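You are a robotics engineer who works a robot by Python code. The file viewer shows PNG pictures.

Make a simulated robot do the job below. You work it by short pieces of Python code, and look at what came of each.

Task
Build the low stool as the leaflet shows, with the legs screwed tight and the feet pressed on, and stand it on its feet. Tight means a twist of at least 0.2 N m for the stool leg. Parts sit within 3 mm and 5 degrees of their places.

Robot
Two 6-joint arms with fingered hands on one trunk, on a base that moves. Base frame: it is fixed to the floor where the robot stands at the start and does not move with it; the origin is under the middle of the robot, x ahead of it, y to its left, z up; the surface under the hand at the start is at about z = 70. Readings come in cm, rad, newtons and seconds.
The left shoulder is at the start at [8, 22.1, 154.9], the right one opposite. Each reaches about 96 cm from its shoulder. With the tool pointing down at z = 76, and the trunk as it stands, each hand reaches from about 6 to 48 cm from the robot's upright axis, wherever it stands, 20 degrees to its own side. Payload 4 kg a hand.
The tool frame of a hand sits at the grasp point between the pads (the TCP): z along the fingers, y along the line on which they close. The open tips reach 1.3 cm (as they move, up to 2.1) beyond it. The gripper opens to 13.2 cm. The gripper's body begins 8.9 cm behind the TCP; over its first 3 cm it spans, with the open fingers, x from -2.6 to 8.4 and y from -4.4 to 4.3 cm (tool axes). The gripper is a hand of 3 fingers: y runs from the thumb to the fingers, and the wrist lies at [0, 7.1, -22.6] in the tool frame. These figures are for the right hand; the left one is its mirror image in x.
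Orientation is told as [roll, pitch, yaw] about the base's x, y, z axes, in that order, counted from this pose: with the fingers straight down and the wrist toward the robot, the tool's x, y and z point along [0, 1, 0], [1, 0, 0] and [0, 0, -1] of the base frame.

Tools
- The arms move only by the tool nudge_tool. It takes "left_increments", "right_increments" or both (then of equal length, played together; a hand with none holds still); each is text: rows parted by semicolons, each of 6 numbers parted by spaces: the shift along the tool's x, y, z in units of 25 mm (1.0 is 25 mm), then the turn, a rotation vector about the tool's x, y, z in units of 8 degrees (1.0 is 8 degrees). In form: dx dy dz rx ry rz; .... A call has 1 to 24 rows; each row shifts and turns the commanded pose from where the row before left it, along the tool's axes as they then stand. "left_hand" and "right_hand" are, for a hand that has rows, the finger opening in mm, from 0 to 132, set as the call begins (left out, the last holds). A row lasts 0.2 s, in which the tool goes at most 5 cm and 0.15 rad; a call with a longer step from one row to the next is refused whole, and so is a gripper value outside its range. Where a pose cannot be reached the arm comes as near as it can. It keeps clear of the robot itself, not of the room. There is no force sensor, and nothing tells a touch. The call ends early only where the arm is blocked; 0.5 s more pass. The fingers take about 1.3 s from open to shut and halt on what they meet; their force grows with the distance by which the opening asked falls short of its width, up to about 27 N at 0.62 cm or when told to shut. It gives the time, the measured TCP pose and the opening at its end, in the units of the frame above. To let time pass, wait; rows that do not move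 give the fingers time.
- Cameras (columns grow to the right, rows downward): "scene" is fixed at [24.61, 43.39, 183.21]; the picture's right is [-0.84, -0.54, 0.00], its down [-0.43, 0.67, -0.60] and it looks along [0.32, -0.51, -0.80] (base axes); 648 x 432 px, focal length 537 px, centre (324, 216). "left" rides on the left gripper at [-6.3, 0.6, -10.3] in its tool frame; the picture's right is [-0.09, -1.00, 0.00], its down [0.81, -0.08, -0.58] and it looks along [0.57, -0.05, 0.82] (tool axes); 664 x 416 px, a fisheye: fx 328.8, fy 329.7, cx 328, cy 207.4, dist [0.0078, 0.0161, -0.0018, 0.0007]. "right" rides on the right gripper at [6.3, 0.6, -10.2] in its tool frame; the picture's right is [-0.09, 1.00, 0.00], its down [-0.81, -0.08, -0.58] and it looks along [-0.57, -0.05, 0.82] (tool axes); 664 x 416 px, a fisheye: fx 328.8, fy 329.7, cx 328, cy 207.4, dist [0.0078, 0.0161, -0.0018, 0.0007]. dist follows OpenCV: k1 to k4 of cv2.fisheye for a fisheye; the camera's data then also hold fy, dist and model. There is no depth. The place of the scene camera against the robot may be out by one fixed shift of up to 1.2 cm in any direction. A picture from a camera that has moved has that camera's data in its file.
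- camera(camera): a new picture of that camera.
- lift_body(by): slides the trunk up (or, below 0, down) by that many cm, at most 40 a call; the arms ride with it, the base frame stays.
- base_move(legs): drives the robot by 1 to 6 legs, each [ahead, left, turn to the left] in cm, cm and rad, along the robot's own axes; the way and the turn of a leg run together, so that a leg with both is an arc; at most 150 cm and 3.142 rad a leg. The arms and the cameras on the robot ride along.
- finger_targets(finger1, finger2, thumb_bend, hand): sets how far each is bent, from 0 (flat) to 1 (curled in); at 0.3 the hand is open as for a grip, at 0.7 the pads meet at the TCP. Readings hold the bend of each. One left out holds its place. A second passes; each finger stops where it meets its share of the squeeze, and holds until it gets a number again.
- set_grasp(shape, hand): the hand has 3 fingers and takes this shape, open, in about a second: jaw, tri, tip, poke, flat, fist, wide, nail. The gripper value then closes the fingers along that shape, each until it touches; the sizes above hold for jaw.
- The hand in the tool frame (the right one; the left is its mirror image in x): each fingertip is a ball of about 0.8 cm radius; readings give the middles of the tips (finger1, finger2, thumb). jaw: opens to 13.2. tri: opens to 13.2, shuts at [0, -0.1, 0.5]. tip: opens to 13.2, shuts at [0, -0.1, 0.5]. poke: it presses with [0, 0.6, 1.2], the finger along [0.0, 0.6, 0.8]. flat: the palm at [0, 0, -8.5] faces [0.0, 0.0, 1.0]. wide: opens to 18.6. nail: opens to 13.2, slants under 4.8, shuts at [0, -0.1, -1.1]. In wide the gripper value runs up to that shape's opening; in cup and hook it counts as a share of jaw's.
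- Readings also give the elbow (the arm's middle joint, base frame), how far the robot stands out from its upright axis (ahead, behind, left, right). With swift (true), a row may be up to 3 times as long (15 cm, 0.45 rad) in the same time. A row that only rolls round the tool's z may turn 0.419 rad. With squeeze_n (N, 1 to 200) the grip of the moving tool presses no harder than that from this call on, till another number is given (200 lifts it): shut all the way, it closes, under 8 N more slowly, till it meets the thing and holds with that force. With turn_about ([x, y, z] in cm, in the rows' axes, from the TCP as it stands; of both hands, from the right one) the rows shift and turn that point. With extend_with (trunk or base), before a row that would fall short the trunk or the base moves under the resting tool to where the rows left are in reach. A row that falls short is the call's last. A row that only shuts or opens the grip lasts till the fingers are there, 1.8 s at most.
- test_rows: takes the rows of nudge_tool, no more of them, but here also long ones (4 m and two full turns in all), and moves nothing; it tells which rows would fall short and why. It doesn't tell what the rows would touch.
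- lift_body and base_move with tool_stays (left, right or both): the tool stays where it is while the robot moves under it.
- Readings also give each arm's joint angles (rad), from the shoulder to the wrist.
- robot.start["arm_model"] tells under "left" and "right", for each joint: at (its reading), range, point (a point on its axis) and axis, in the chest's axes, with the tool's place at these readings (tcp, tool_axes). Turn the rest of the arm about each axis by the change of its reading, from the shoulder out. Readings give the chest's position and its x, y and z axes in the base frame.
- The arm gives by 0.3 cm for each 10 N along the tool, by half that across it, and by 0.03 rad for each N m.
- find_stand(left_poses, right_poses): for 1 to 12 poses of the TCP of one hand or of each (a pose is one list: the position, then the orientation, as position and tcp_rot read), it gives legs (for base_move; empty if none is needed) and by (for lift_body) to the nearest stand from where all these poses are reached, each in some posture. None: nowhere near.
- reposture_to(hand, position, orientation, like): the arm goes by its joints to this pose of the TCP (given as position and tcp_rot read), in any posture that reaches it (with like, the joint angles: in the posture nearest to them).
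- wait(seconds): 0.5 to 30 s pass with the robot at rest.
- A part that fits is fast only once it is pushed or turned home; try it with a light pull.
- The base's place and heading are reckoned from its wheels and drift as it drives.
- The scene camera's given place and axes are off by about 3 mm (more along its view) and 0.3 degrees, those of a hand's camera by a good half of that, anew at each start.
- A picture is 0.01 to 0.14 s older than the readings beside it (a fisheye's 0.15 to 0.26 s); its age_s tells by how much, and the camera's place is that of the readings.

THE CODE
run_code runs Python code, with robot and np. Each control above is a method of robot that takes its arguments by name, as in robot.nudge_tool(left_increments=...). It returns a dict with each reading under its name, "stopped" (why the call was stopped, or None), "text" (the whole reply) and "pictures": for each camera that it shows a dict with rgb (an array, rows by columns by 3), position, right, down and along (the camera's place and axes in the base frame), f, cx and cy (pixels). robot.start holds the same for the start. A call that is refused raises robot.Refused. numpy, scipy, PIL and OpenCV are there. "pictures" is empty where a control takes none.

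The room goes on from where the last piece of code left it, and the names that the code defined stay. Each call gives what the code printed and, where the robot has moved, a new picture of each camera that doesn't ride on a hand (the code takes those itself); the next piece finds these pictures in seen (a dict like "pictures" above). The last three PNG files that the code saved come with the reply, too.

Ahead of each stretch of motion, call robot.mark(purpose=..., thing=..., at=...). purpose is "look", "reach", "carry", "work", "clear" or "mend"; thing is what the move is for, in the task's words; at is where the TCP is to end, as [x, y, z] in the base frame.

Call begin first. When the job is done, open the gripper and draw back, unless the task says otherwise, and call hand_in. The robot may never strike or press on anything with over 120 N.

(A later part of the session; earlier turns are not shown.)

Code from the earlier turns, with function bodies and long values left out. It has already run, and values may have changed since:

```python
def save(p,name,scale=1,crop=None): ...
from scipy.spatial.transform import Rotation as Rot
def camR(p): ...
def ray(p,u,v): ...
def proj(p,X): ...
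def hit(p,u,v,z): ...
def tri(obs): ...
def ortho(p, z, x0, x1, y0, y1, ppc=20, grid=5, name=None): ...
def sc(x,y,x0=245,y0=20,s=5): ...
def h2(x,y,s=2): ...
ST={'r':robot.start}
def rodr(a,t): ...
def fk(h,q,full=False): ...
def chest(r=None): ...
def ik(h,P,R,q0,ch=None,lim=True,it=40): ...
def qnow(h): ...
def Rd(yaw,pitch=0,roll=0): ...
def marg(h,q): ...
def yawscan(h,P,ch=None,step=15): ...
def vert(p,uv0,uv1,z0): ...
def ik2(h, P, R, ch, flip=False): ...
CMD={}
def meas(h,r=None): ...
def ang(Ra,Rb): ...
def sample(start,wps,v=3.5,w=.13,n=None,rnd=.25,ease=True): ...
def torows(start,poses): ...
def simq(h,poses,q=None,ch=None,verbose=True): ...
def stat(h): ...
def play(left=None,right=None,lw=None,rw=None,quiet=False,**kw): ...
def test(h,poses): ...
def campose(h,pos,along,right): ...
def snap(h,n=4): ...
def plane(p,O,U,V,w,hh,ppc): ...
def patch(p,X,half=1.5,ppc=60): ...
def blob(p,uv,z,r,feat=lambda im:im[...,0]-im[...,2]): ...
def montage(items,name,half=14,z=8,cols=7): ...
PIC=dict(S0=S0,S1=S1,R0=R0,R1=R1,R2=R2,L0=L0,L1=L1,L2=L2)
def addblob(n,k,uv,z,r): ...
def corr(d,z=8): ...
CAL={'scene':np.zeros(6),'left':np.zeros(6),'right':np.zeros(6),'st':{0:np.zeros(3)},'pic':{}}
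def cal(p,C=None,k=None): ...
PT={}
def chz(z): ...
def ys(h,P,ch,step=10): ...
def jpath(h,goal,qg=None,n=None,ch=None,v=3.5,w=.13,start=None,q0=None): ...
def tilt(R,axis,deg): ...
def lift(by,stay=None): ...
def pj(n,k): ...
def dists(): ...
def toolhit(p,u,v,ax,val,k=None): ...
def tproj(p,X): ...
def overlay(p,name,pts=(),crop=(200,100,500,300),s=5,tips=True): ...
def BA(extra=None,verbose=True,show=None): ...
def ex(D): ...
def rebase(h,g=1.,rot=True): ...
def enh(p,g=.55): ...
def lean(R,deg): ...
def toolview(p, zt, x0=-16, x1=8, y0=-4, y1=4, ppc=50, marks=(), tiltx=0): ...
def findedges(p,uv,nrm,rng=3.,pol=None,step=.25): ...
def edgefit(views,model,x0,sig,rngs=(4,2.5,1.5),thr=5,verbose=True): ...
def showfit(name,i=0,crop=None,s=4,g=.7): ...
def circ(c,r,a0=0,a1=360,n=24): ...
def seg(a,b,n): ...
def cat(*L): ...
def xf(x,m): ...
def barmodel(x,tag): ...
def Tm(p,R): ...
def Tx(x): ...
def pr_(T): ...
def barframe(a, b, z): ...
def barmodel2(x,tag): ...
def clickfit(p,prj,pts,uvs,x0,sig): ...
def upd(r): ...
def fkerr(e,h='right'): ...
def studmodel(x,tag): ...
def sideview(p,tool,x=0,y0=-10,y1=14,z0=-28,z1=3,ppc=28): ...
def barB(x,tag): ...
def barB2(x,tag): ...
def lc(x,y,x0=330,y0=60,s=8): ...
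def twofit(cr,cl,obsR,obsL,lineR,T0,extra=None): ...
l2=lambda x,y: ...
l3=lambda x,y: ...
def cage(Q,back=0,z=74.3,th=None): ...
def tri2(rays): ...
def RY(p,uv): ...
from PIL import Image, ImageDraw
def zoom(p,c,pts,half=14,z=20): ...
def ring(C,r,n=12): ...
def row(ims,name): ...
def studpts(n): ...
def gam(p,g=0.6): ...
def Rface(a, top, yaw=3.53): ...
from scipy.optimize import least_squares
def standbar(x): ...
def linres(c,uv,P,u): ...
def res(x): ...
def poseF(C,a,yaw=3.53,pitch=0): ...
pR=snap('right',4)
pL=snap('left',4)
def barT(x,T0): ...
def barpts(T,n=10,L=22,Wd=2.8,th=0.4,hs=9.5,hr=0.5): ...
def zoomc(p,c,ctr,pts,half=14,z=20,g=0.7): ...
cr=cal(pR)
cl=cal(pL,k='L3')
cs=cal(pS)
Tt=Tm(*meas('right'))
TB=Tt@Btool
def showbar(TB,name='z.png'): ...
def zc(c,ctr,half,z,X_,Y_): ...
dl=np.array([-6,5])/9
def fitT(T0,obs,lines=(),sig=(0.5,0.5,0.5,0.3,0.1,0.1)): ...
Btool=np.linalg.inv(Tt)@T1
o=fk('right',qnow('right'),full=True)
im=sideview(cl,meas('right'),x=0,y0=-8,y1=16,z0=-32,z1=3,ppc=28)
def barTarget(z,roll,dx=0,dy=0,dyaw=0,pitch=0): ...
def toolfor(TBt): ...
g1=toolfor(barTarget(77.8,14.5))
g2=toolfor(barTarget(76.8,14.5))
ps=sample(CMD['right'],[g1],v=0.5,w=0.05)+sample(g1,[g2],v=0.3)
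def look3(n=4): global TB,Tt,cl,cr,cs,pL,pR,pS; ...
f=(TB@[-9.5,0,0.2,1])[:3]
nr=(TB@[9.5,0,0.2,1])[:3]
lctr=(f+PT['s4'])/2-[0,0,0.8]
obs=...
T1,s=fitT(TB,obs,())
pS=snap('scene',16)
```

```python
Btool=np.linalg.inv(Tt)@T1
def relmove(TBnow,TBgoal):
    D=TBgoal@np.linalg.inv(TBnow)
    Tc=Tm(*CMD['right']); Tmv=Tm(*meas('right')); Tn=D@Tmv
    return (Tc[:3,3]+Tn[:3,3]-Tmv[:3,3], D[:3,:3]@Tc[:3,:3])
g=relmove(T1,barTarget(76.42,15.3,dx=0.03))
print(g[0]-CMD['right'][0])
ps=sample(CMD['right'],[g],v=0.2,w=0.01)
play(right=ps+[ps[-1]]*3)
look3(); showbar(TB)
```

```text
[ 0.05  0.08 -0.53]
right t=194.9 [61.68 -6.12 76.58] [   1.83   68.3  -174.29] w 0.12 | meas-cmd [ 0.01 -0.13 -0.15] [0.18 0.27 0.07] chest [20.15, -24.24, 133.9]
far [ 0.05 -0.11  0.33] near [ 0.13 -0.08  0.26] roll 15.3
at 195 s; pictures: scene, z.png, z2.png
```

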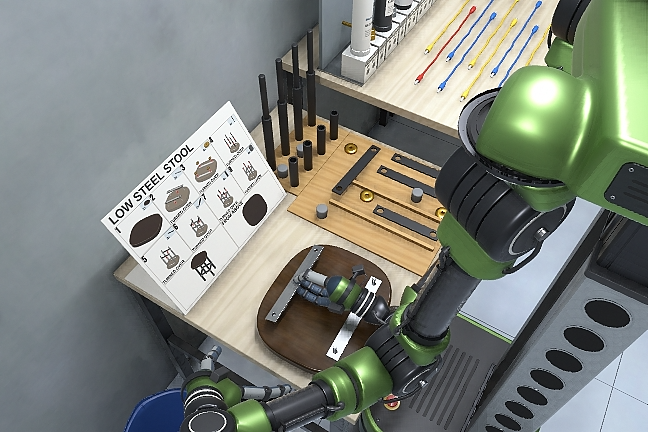

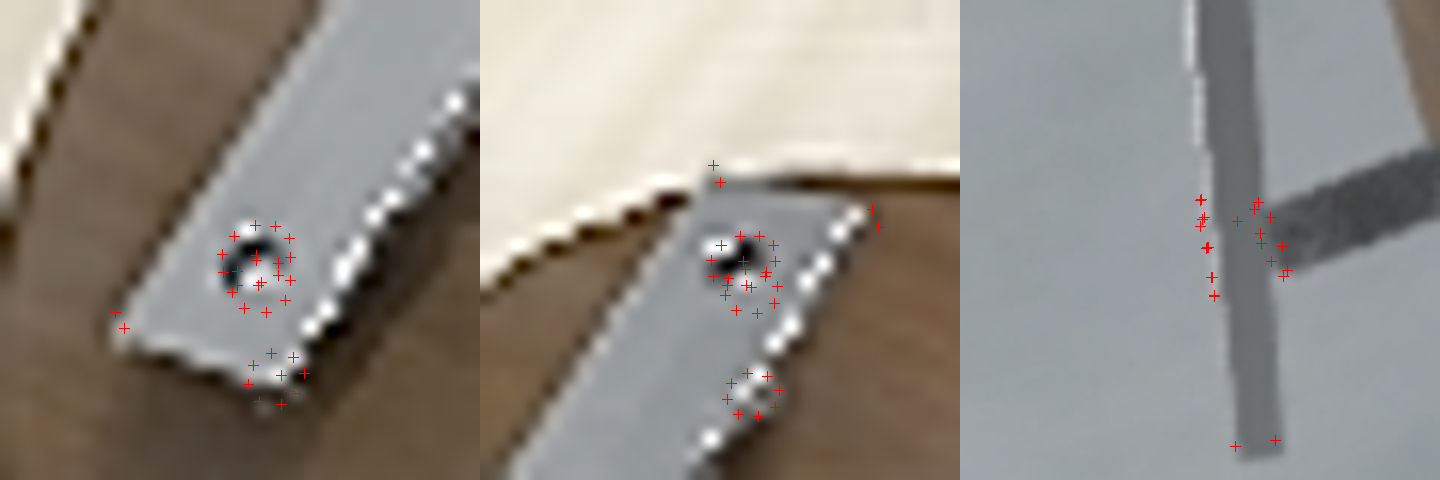

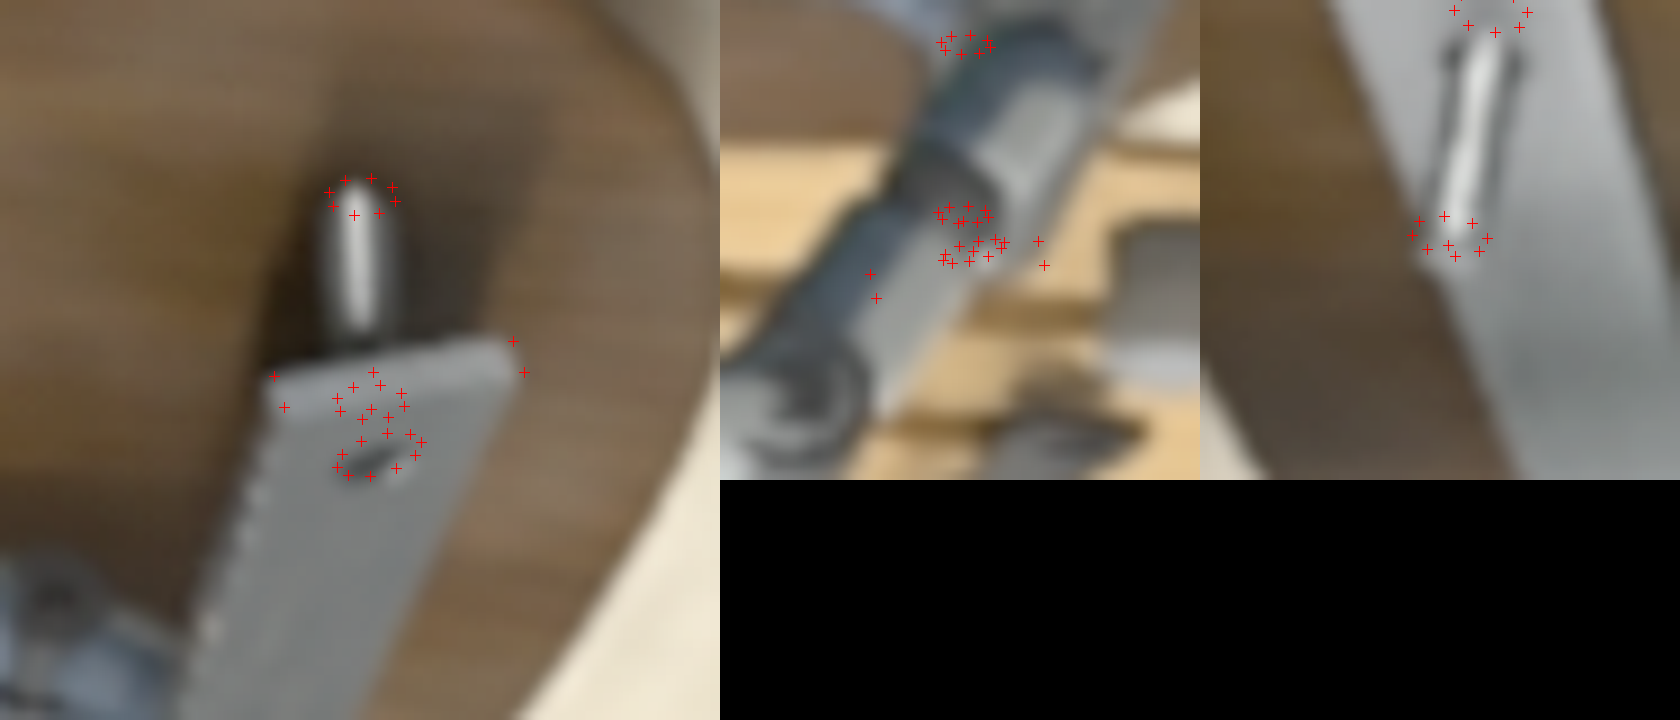

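```python
p0,R0=CMD['right']
g=(p0+[-0.04,0.03,-0.4],R0)
ps=sample(CMD['right'],[g],v=0.12)
play(right=ps+[ps[-1]]*3)
look3(); showbar(TB)
print(ST['r']['right_fingertips'])
```

```text
right t=196.6 [61.54 -5.97 76.17] [   1.83   68.3  -174.18] w 0.12 | meas-cmd [-0.09 -0.01 -0.16] [0.18 0.27 0.19] chest [20.15, -24.25, 133.9]
far [-0.11  0.04 -0.08] near [ 0.01  0.07 -0.15] roll 15.3
[[1.21, 0.81, 0.54], [-1.26, 0.81, 0.51], [-0.02, -0.87, 0.38]]
at 197 s; pictures: scene, z.png, z2.png
```

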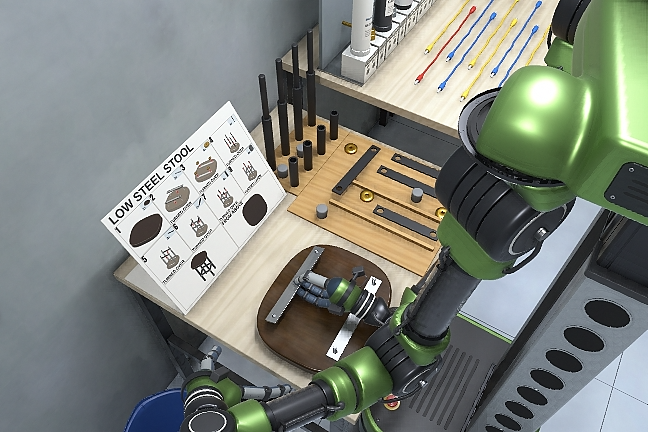

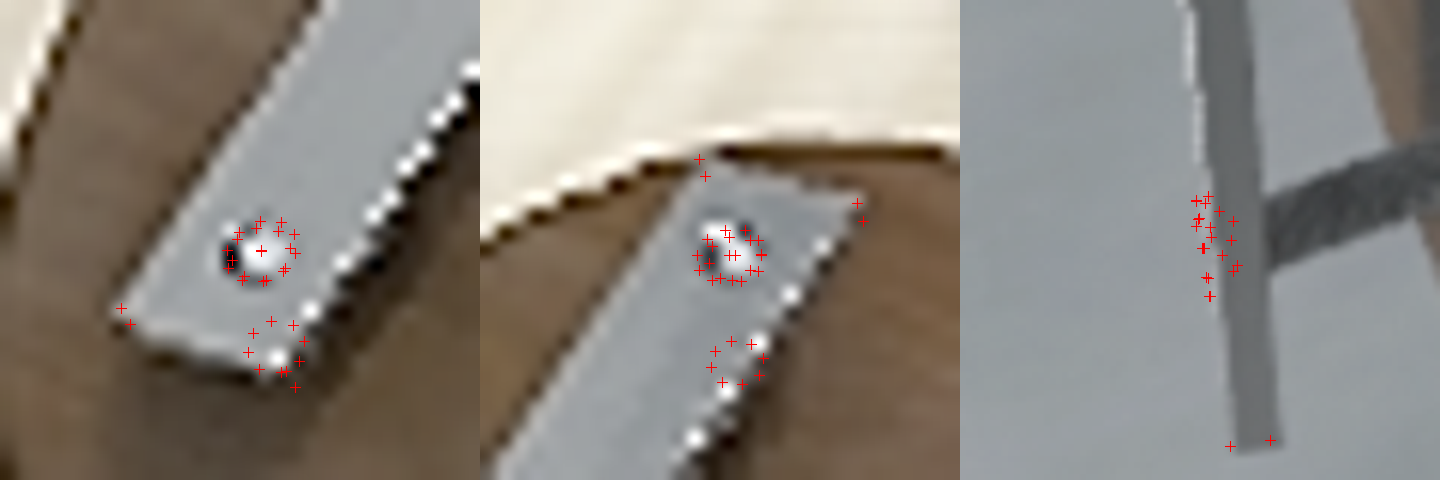

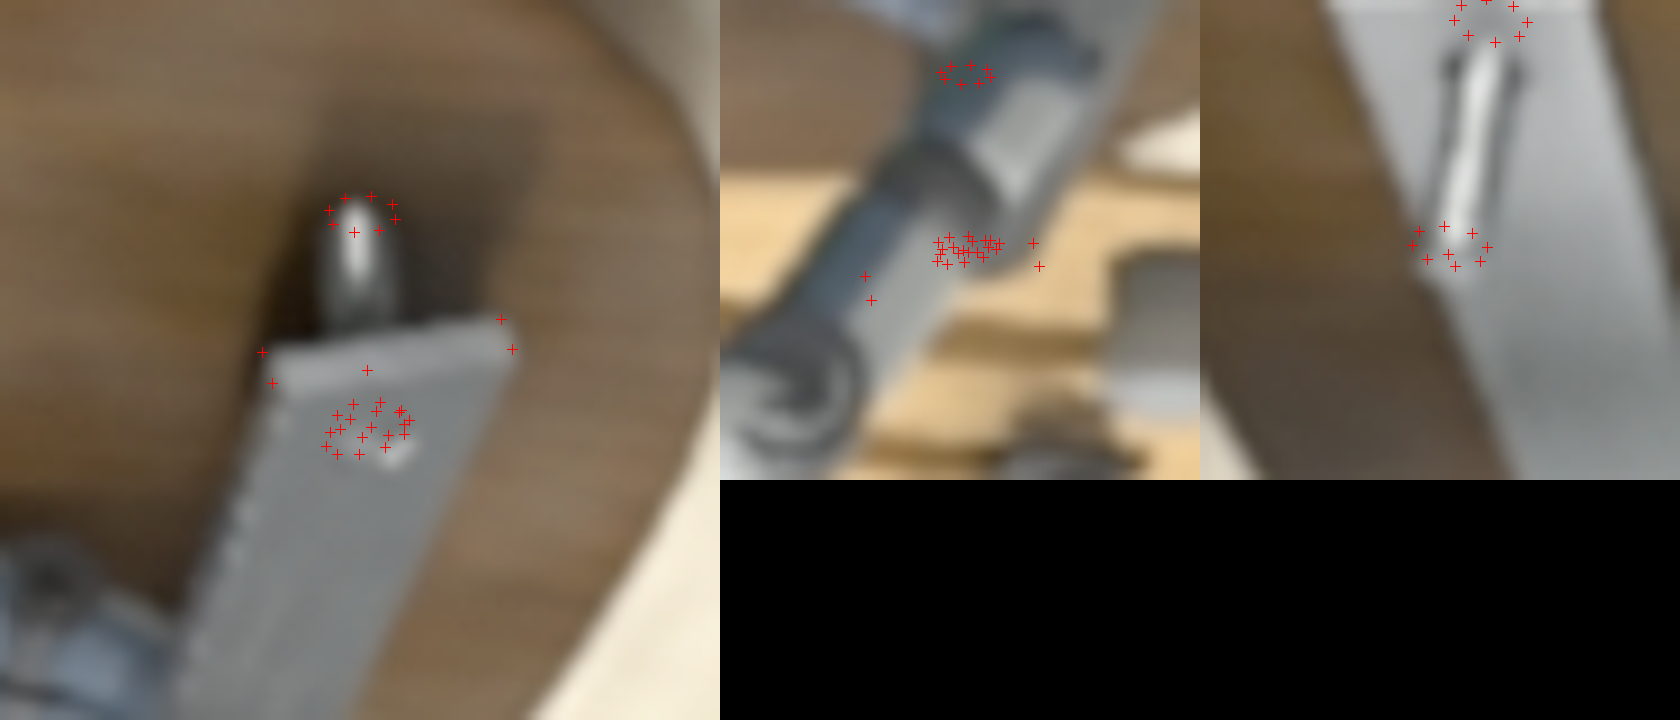

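```python
p0,R0=CMD['right']
g=(p0+[0.02,-0.02,-0.36],R0)
ps=sample(CMD['right'],[g],v=0.15)
play(right=ps)
robot.mark(purpose='clear',thing='steel bar',at=[58.5,-6.2,77.0])
r=upd(robot.finger_targets(thumb_bend=0.6,hand='right'))
print(ST['r']['right_fingertips'])
p0,R0=CMD['right']
R1=Rot.from_rotvec(np.radians(10)*np.array([-0.06,1,0])).as_matrix()@R0
print(R1[:,2])
ps=sample(CMD['right'],[(p0+[-1.0,-0.06,-0.35],Rot.from_rotvec(np.radians(5)*np.array([-0.06,1,0])).as_matrix()@R0),(p0+[-2.6,-0.16,-0.5],R1)],v=0.4)
play(right=ps+[ps[-1]]*2)
look3(); save(gam(pR),'r.png',2); save(gam(pL),'l.png',5,crop=(200,50,450,230)); save(gam(pS,0.8),'s.png',8,crop=(250,230,390,340))
```

```text
right t=197.6 [61.57 -6.12 76.08] [   1.49   68.35 -174.58] w 0.14 | meas-cmd [-0.08 -0.14  0.11] [0.31 0.22 0.11] chest [20.14, -24.23, 133.91]
[[1.21, 0.81, 0.54], [-1.26, 0.81, 0.51], [-0.05, -2.7, 0.26]]
[ 0.85  0.05 -0.52]
right t=200.6 [58.96 -6.18 75.43] [   1.55   58.5  -174.64] w 2.07 | meas-cmd [-0.09 -0.04 -0.04] [-0.03  0.03 -0.03] chest [20.04, -24.15, 134.0]
far [-2.72 -0.17 -1.04] near [-2.67 -0.15 -1.04] roll 25.1
at 201 s; pictures: scene, r.png, l.png, s.png
```

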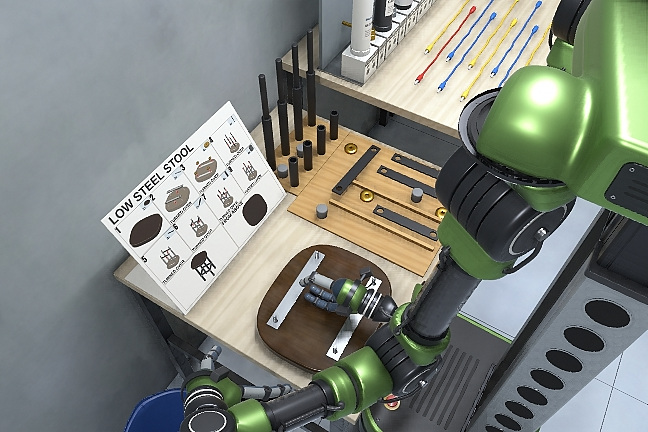

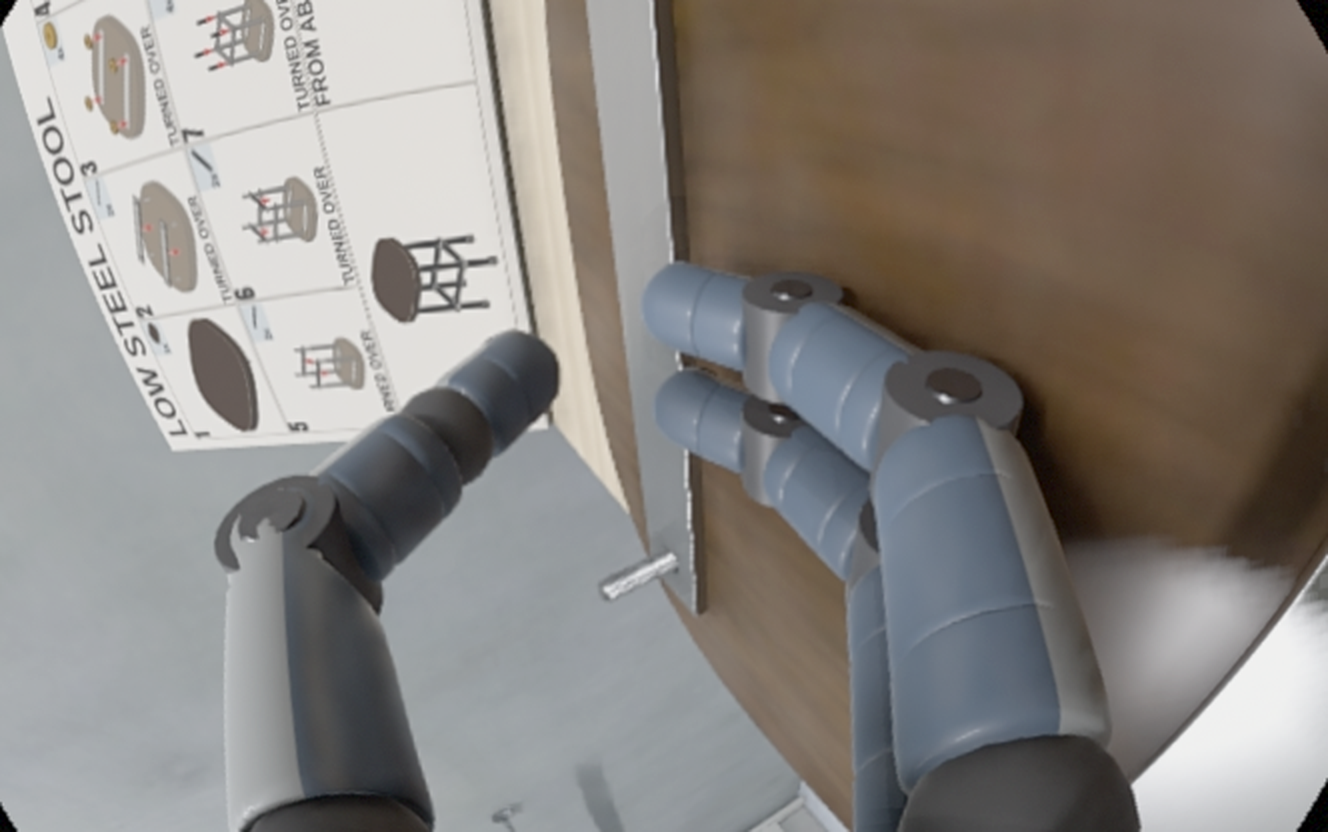

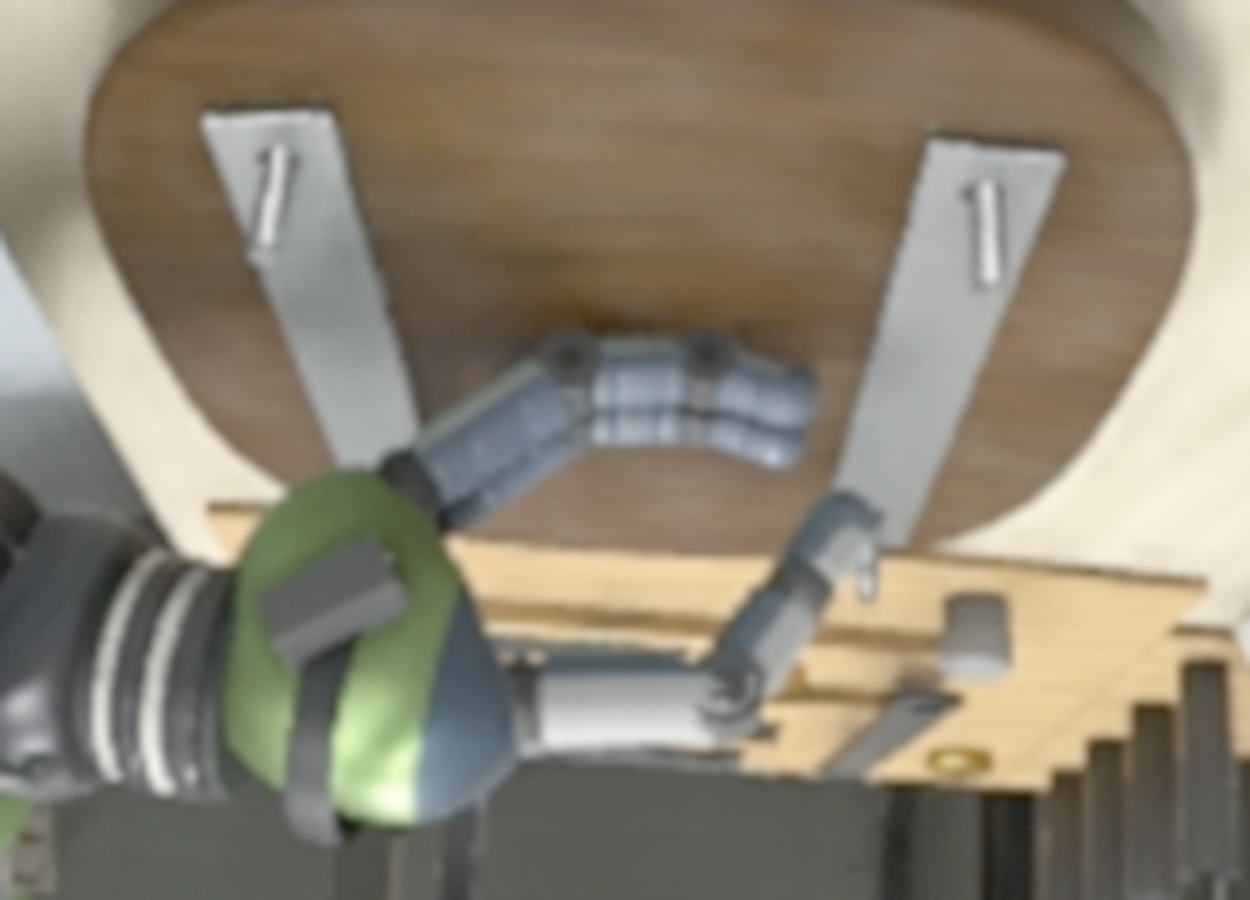

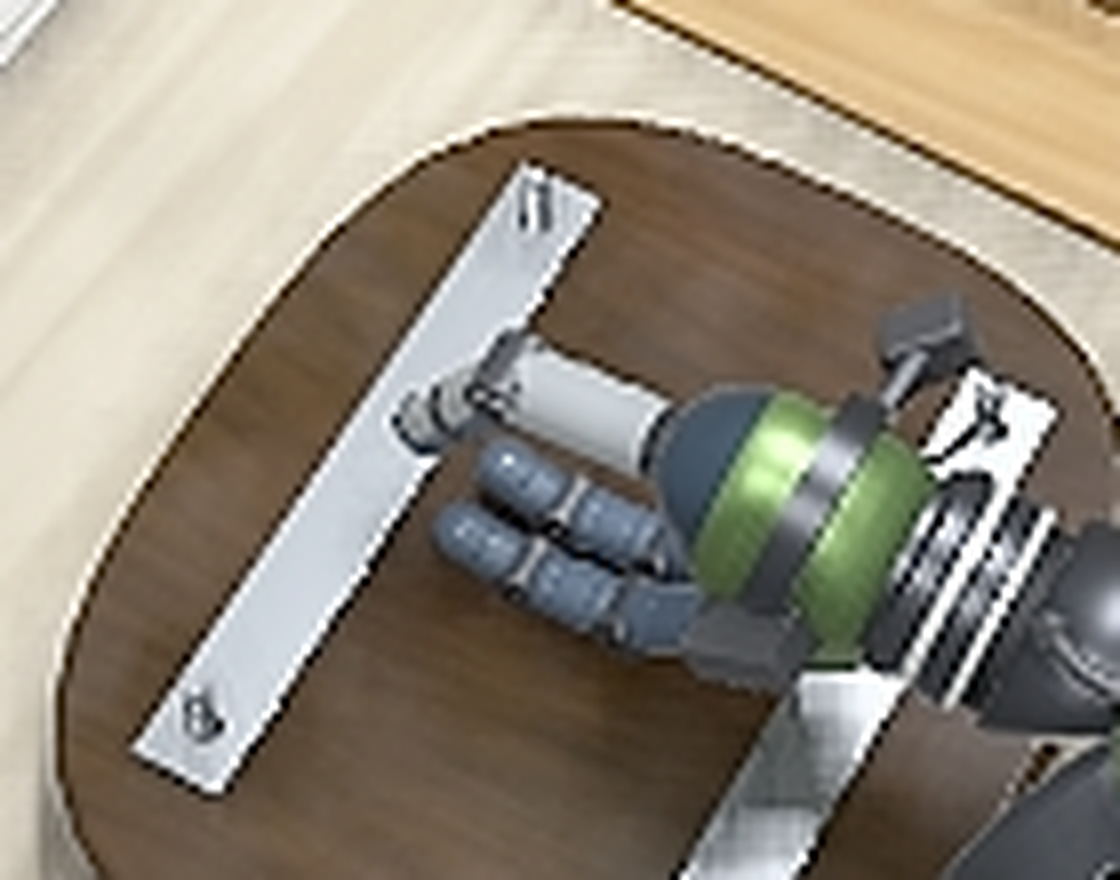

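```python
WS={'w1':(43.7,-46.0),'w2':(43.3,-56.7),'w3':(63.4,-40.6),'w4':(75.6,-52.7)}
cands=[]
for k,p in PIC.items():
    if p.get('hand')!='right': continue
    c=cal(p,k=k) if k in CAL else cal(p)
    for n,xy in WS.items():
        X_=np.r_[xy,71.5]; uv=np.array(proj(c,X_)); d=np.linalg.norm(X_-np.array(c['position']))
        if 20<uv[0]<644 and 20<uv[1]<396 and (X_-np.array(c['position']))@np.array(c['along'])>0: cands.append((round(d,1),k,n,uv.round(),np.round(c['position'],1)))
cands.sort(key=lambda t:t[0])
for t in cands[:14]: print(t)
ims=[]
for d,k,n,uv,_ in cands[:10]:
    p=PIC[k]; c=cal(p,k=k) if k in CAL else cal(p)
    half=int(3.2/d*329); ims.append(zoom(p,c,[np.r_[WS[n],71.5]],half,max(1,int(170/half))))
row(ims[:5],'z.png'); row(ims[5:],'z2.png')
pS=snap('scene',10); save(pS,'s.png',7,crop=(260,90,450,260))
```

```text
(np.float64(17.9), 'R27', 'w4', array([112., 182.]), array([ 69.3, -42. ,  84.4]))
(np.float64(19.8), 'R6', 'w3', array([128., 307.]), array([ 50.8, -28.7,  80.9]))
(np.float64(19.8), 'R7', 'w3', array([128., 307.]), array([ 50.8, -28.6,  80.9]))
(np.float64(19.9), 'R10', 'w3', array([129., 308.]), array([ 50.6, -28.5,  80.8]))
(np.float64(21.4), 'R17', 'w1', array([ 38., 239.]), array([ 31.5, -31.7,  81.7]))
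(np.float64(21.8), 'R5', 'w3', array([149., 337.]), array([ 47.8, -28.6,  80.8]))
(np.float64(22.9), 'R8', 'w3', array([162., 243.]), array([ 50.7, -28.7,  86.4]))
(np.float64(24.7), 'R4', 'w3', array([181., 271.]), array([ 48. , -28.9,  86.7]))
(np.float64(30.8), 'R0', 'w1', array([268.,  58.]), array([ 49.5, -41.8, 101.4]))
(np.float64(30.9), 'R2', 'w1', array([128.,  58.]), array([ 42.5, -28.9,  97.2]))
(np.float64(31.0), 'R1', 'w1', array([126.,  57.]), array([ 42.7, -28.8,  97.3]))
(np.float64(34.0), 'R0', 'w2', array([282., 162.]), array([ 49.5, -41.8, 101.4]))
(np.float64(34.3), 'R3', 'w3', array([223., 177.]), array([ 48. , -28.8,  99.8]))
(np.float64(35.1), 'R1', 'w3', array([234., 234.]), array([ 42.7, -28.8,  97.3]))
at 201 s; pictures: z.png, z2.png, s.png
```

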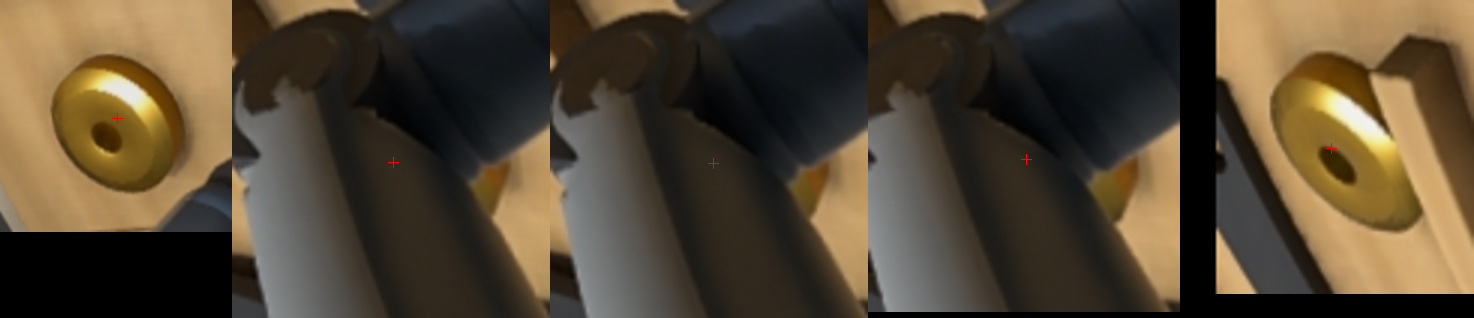

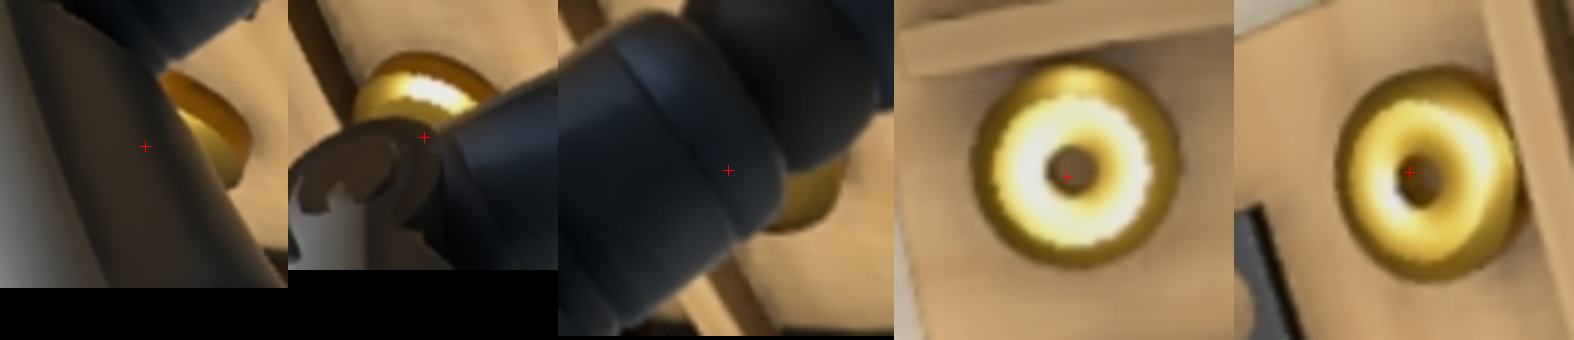

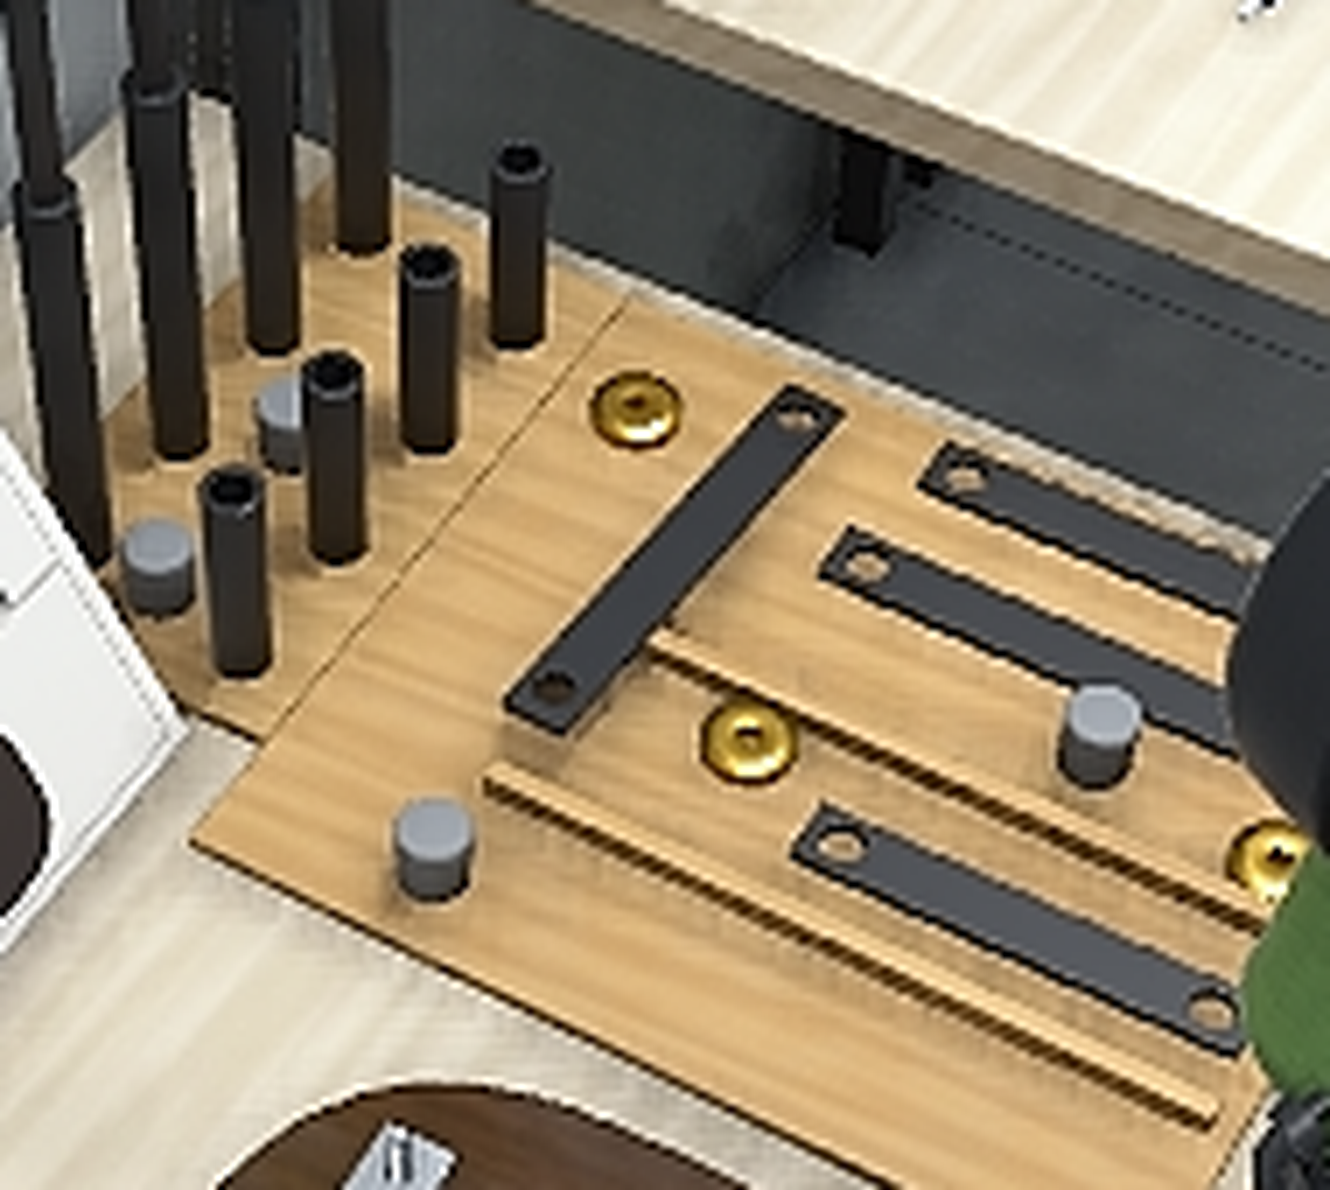

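```python
p=PIC['R27']; c=cal(p)
ctr=np.array([75.6,-52.7,71.5])
def wpts(x,y,R=1.95,h1=0.9,r2=1.45,h2=1.4,z0=70.8,n=24):
    return ring([x,y,z0],R,n)+ring([x,y,z0+h1],R,n)+ring([x,y,z0+h2],r2,n)+ring([x,y,z0+h2],0.5,8)
a=zoom(p,c,[ctr],44,10)
p2=PIC['R17']; c2=cal(p2); ctr2=np.array([43.7,-46.0,71.5])
b=zoom(p2,c2,[ctr2],36,12)
row([a,b],'z.png')
```

```text
at 201 s; pictures: z.png
```

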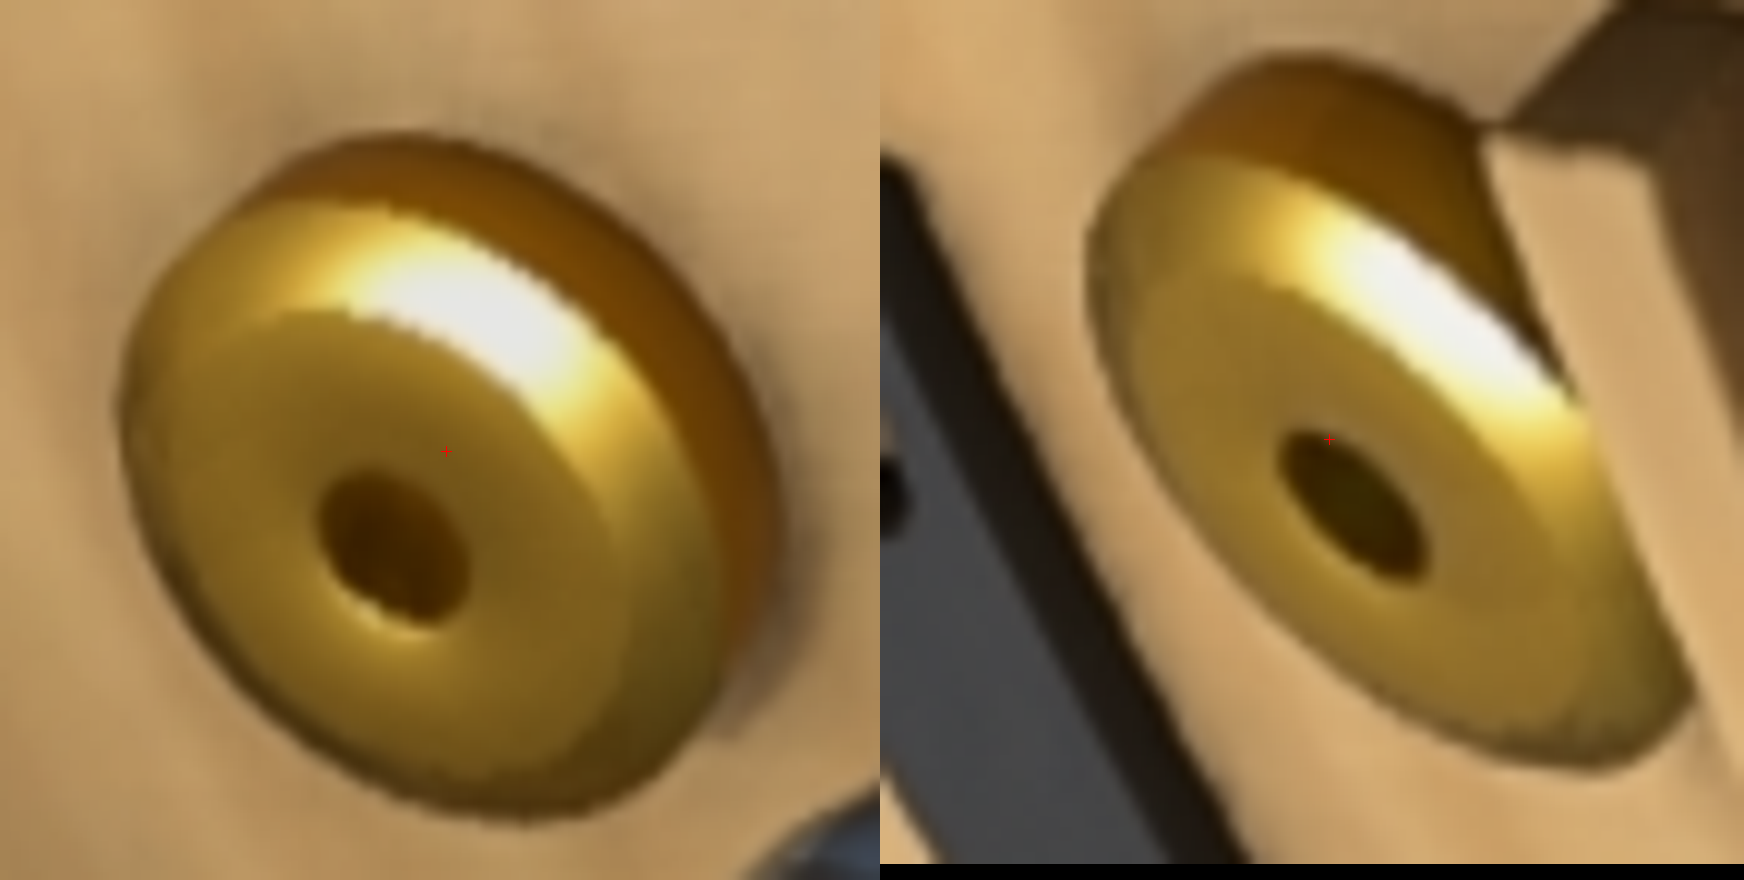

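```python
A={'b':[(330,143),(400,131),(500,152),(600,205),(700,305),(760,410),(784,510),(775,600)],
   's':[(300,198),(400,212),(500,255),(600,335),(680,445),(720,560),(113,410),(140,530),(230,680),(380,795),(520,825),(640,790),(150,300)],
   't':[(320,310),(420,330),(520,395),(600,505),(630,600)],
   'h':[(370,466),(318,520),(350,595),(420,630),(472,570),(440,495)]}
B={'b':[(1230,62),(1300,48),(1400,75),(1460,110)],
   's':[(1190,152),(1300,180),(1420,255),(1550,370),(1086,260),(1110,370),(1220,540),(1400,700),(1580,772)],
   't':[(1230,272),(1330,310),(1440,390),(1540,510)],
   'h':[(1310,430),(1278,465),(1330,545),(1400,585),(1430,550),(1380,470)]}
def wres(x):
    R,h1,r2,h2_,rh,xa,ya,xb,yb=x; r=[]
    for D,cc,ct,half,z,off,xy in ((A,c,ctr,44,10,0,(xa,ya)),(B,c2,ctr2,36,12,880,(xb,yb))):
        for k,(rr,zz) in {'b':(R,0),'s':(R,h1),'t':(r2,h2_),'h':(rh,h2_)}.items():
            for q in D[k]:
                X_=hit(cc,*zc(cc,ct,half,z,q[0]-off,q[1]),70.8+zz); r.append(np.hypot(X_[0]-xy[0],X_[1]-xy[1])-rr)
    return np.array(r)
s=least_squares(wres,[1.95,0.9,1.45,1.4,0.5,75.6,-52.7,43.7,-46]); print(s.x,np.std(s.fun))
print(robot.start['text'][:1500])
```

```text
[  1.87   0.76   1.4    0.98   0.48  75.97 -53.07  43.79 -45.64] 0.025591654955599792
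clock: 0.0
left_position: [56.46, 6.19, 91.19]
left_tcp_rot: [0.003, 0.001, 0.0]
left_width: 13.18
left_shape: jaw
left_bend: [0.3, 0.3, 0.3]
left_fingertips: [[-1.21, 7.45, 0.51], [1.21, 7.4, 0.47], [0.06, -7.5, 0.38]]
left_joint angles: [-0.279, 0.648, 0.0, 0.632, 0.19, -1.95, 0.288]
left_elbow: [32.85, 15.02, 127.55]
right_position: [48.89, -47.46, 91.19]
right_tcp_rot: [0.001, 0.002, 0.0]
right_width: 13.2
right_shape: jaw
right_bend: [0.3, 0.3, 0.3]
right_fingertips: [[1.18, 7.38, 0.52], [-1.2, 7.41, 0.51], [-0.06, -7.46, 0.41]]
right_joint angles: [0.489, 0.483, 0.0, 0.916, -0.34, -2.011, -0.538]
right_elbow: [26.15, -31.81, 123.3]
trunk travel left (down, up): [-80.2, 3.8]
robot x, y, heading: [0.08, -0.16, -0.006]
stands out: [69.7, 29.0, 30.8, 52.9]
chest position: [0.53, -0.25, 154.88]
chest axes: [[1.0, 0.0, -0.0031], [0.0, 1.0, 0.0011], [0.0031, -0.0011, 1.0]]
at 201 s; pictures: none, as the robot has not moved
```

```python
def mg(h,P,R,cz):
    q,e=ik2(h,np.array(P,float),R,chz(cz)); 
    return e,q
def scan(h,P,cz,yaws):
    out=[]
    for y in yaws:
        e,q=mg(h,P,Rd(y),cz); m=marg(h,q)
        m=np.min(m) if hasattr(m,'__len__') else m
        out.append('%d:%s'%(y,'%.2f'%m if e<0.1 else 'X'))
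    return ' '.join(out)
Y=[-100,-75,-45,-10,20,50,90,130,170,185,200]
for cz in (142,148):
    print('chest',cz)
    for n,xy in WS.items(): print(n,scan('right',np.r_[xy,72.3],cz,Y))
    for n in ('s1','s2','s3','s4'): print(n,scan('right',np.r_[PT[n][:2],79],cz,Y))
```

```text
chest 142
w1 -100:0.49 -75:0.26 -45:0.06 -10:-0.05 20:-0.03 50:0.08 90:0.38 130:0.54 170:0.45 185:0.12 200:0.47
w2 -100:0.19 -75:0.03 -45:-0.07 -10:-0.04 20:0.10 50:0.33 90:0.62 130:0.53 170:0.54 185:0.57 200:0.61
w3 -100:0.65 -75:0.39 -45:0.14 -10:-0.02 20:-0.04 50:0.07 90:0.36 130:0.80 170:0.45 185:-0.01 200:0.22
w4 -100:0.60 -75:0.42 -45:0.29 -10:X 20:X 50:0.38 90:0.65 130:0.98 170:-0.07 185:0.26 200:0.67
s1 -100:0.51 -75:0.75 -45:0.40 -10:0.05 20:-0.16 50:-0.26 90:-0.16 130:0.14 170:0.57 185:0.73 200:0.73
s2 -100:0.78 -75:0.64 -45:0.33 -10:0.06 20:-0.08 50:-0.10 90:0.05 130:0.37 170:0.79 185:0.71 200:0.39
s3 -100:0.17 -75:0.75 -45:0.67 -10:0.35 20:0.18 50:0.14 90:0.14 130:0.24 170:0.54 185:0.55 200:0.57
s4 -100:0.55 -75:0.74 -45:0.25 -10:X 20:X 50:X 90:X 130:X 170:0.59 185:0.74 200:0.79
chest 148
w1 -100:0.61 -75:0.40 -45:0.22 -10:0.12 20:0.14 50:0.24 90:0.51 130:0.62 170:0.54 185:0.19 200:0.55
w2 -100:0.34 -75:0.20 -45:0.11 -10:0.14 20:0.26 50:0.47 90:0.69 130:0.60 170:0.62 185:0.65 200:0.68
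w3 -100:0.80 -75:0.55 -45:0.33 -10:0.21 20:0.20 50:0.27 90:0.53 130:0.94 170:0.57 185:0.02 200:0.30
w4 -100:0.18 -75:X -45:X -10:X 20:X 50:X 90:0.38 130:0.79 170:-0.04 185:0.38 200:0.85
s1 -100:0.60 -75:0.89 -45:0.54 -10:0.21 20:0.01 50:-0.07 90:0.01 130:0.29 170:0.71 185:0.73 200:0.77
s2 -100:0.90 -75:0.79 -45:0.49 -10:0.26 20:0.19 50:0.19 90:0.26 130:0.53 170:0.94 185:0.82 200:0.47
s3 -100:0.24 -75:0.77 -45:0.81 -10:0.43 20:X 50:X 90:X 130:X 170:0.54 185:0.55 200:0.57
s4 -100:0.47 -75:X -45:X -10:X 20:X 50:X 90:X 130:X 170:X 185:X 200:0.34
at 201 s; pictures: none, as the robot has not moved
```

```python
robot.mark(purpose='reach',thing='washer',at=[63.4,-40.6,77.0])
lift(10,'left')
print(CMD['right'][0])
p0,R0=CMD['right']
wps=[(np.array([61.5,-20,85.0]),lean(Rd(178),-22)),(np.array([63.4,-39.0,81.5]),Rd(170)),(np.array([63.4,-40.6,77.5]),Rd(170))]
ps=sample(CMD['right'],wps,v=3.2,w=0.12)
print(len(ps)); simq('right',ps)
play(right=ps+[ps[-1]]*3,rw=46,squeeze_n=12)
pR=snap('right',4); cr=cal(pR)
save(pR,'r.png',2); o=ortho(cr,71.8,56,72,-48,-32,ppc=50,grid=1,name='o.png')
```

```text
left t=202.8 [54.54 19.98 89.89] [ 42.06   0.11 179.97] w 13.18 | meas-cmd [-0.46 -0.02 -0.11] [-0.06 -0.11 -0.03] chest [20.0, -24.13, 143.95]
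right t=202.8 [58.92 -6.22 85.43] [   1.43   58.5  -174.69] w 1.99 | meas-cmd [-0.13 -0.08 -0.04] [0.03 0.04 0.01] chest [20.0, -24.13, 143.95]
[59.05 -6.14 85.47]
15
right 15 rows; err 0.00 margin (0.404, 'row', 14, 'joint', 5) max dq 0.16 q [-0.23 -0.21  1.7  -0.34 -0.86 -2.6 ]
right t=206.5 [ 63.09 -40.98  77.34] [  0.     0.06 170.11] w 4.68 | meas-cmd [-0.31 -0.38 -0.16] [-0.01 -0.06  0.11] chest [19.94, -24.3, 144.02]
at 207 s; pictures: scene, r.png, o.png
```

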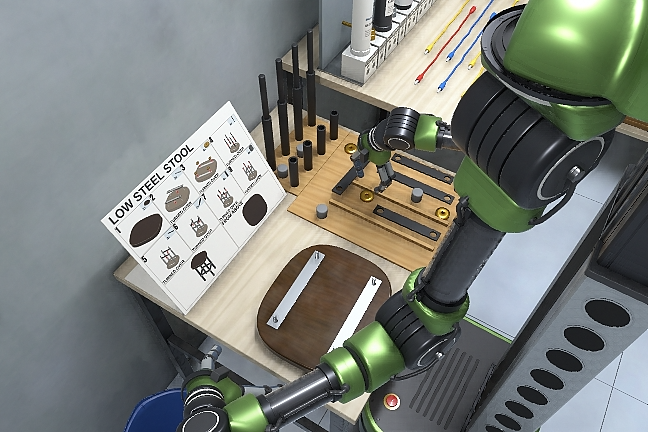

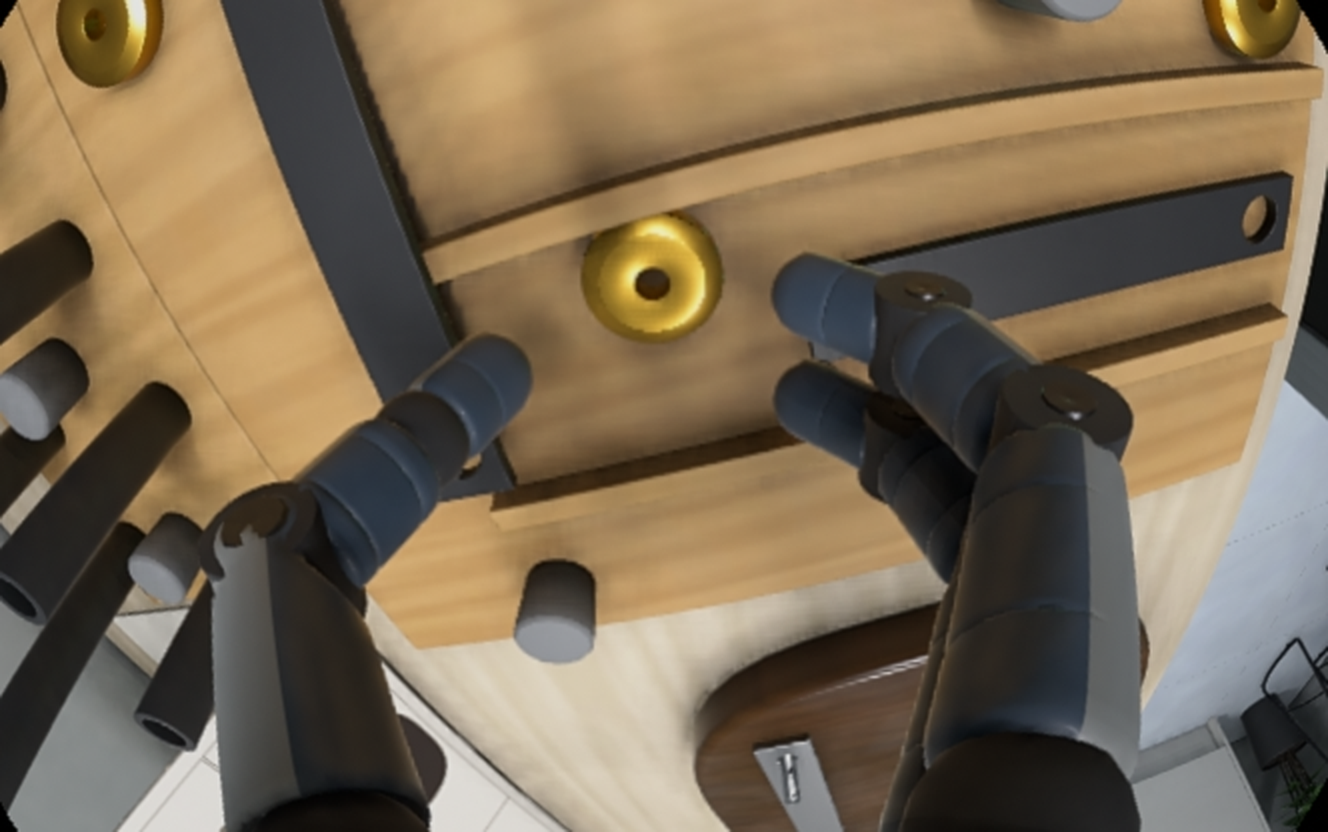

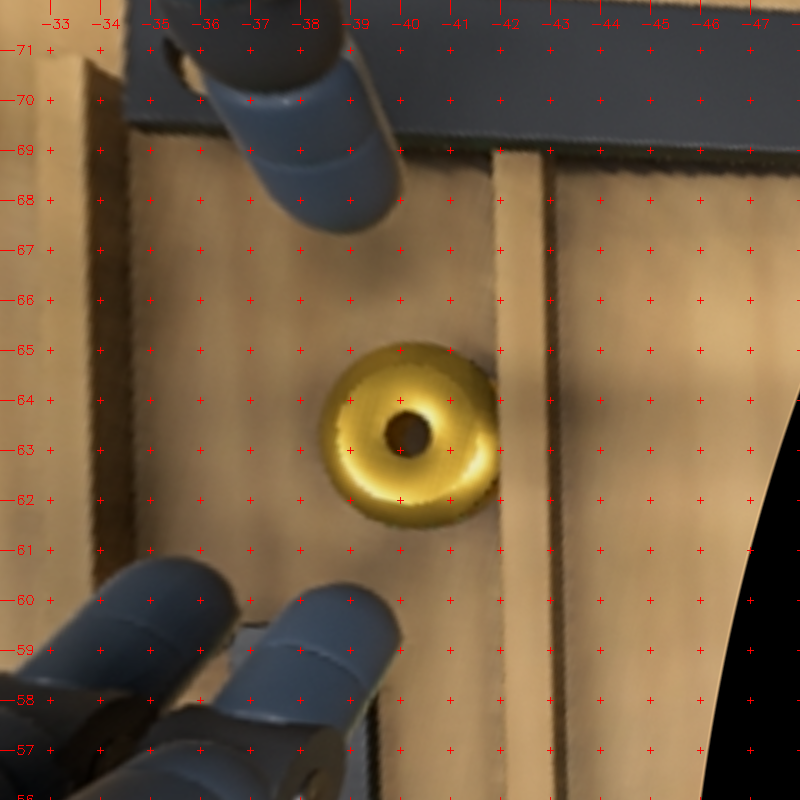

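```python
rebase('right')
Rg=lean(Rd(170),1)
goal=np.array([63.32,-40.17,72.27])-0.07*Rg[:,1]
robot.mark(purpose='reach',thing='washer',at=[float(v) for v in goal])
ps=sample(CMD['right'],[(goal+[0,0,2.5],Rg),(goal,Rg)],v=1.2)
play(right=ps+[ps[-1]]*2,rw=44)
pR=snap('right',3); cr=cal(pR)
save(pR,'r.png',2); o=ortho(cr,71.8,58,69,-46,-35,ppc=60,grid=1,name='o.png'); print(goal,ST['r']['right_fingertips'])
```

```text
right t=208.2 [ 63.52 -39.94  72.43] [  0.    -1.15 170.  ] w 4.42 | meas-cmd [0.13 0.24 0.16] [ 0.03  0.14 -0.  ] chest [19.96, -24.29, 144.02]
[ 63.39 -40.18  72.27] [[1.22, 2.95, 0.53], [-1.19, 2.97, 0.51], [0.0, -3.14, 0.43]]
at 208 s; pictures: scene, r.png, o.png
```

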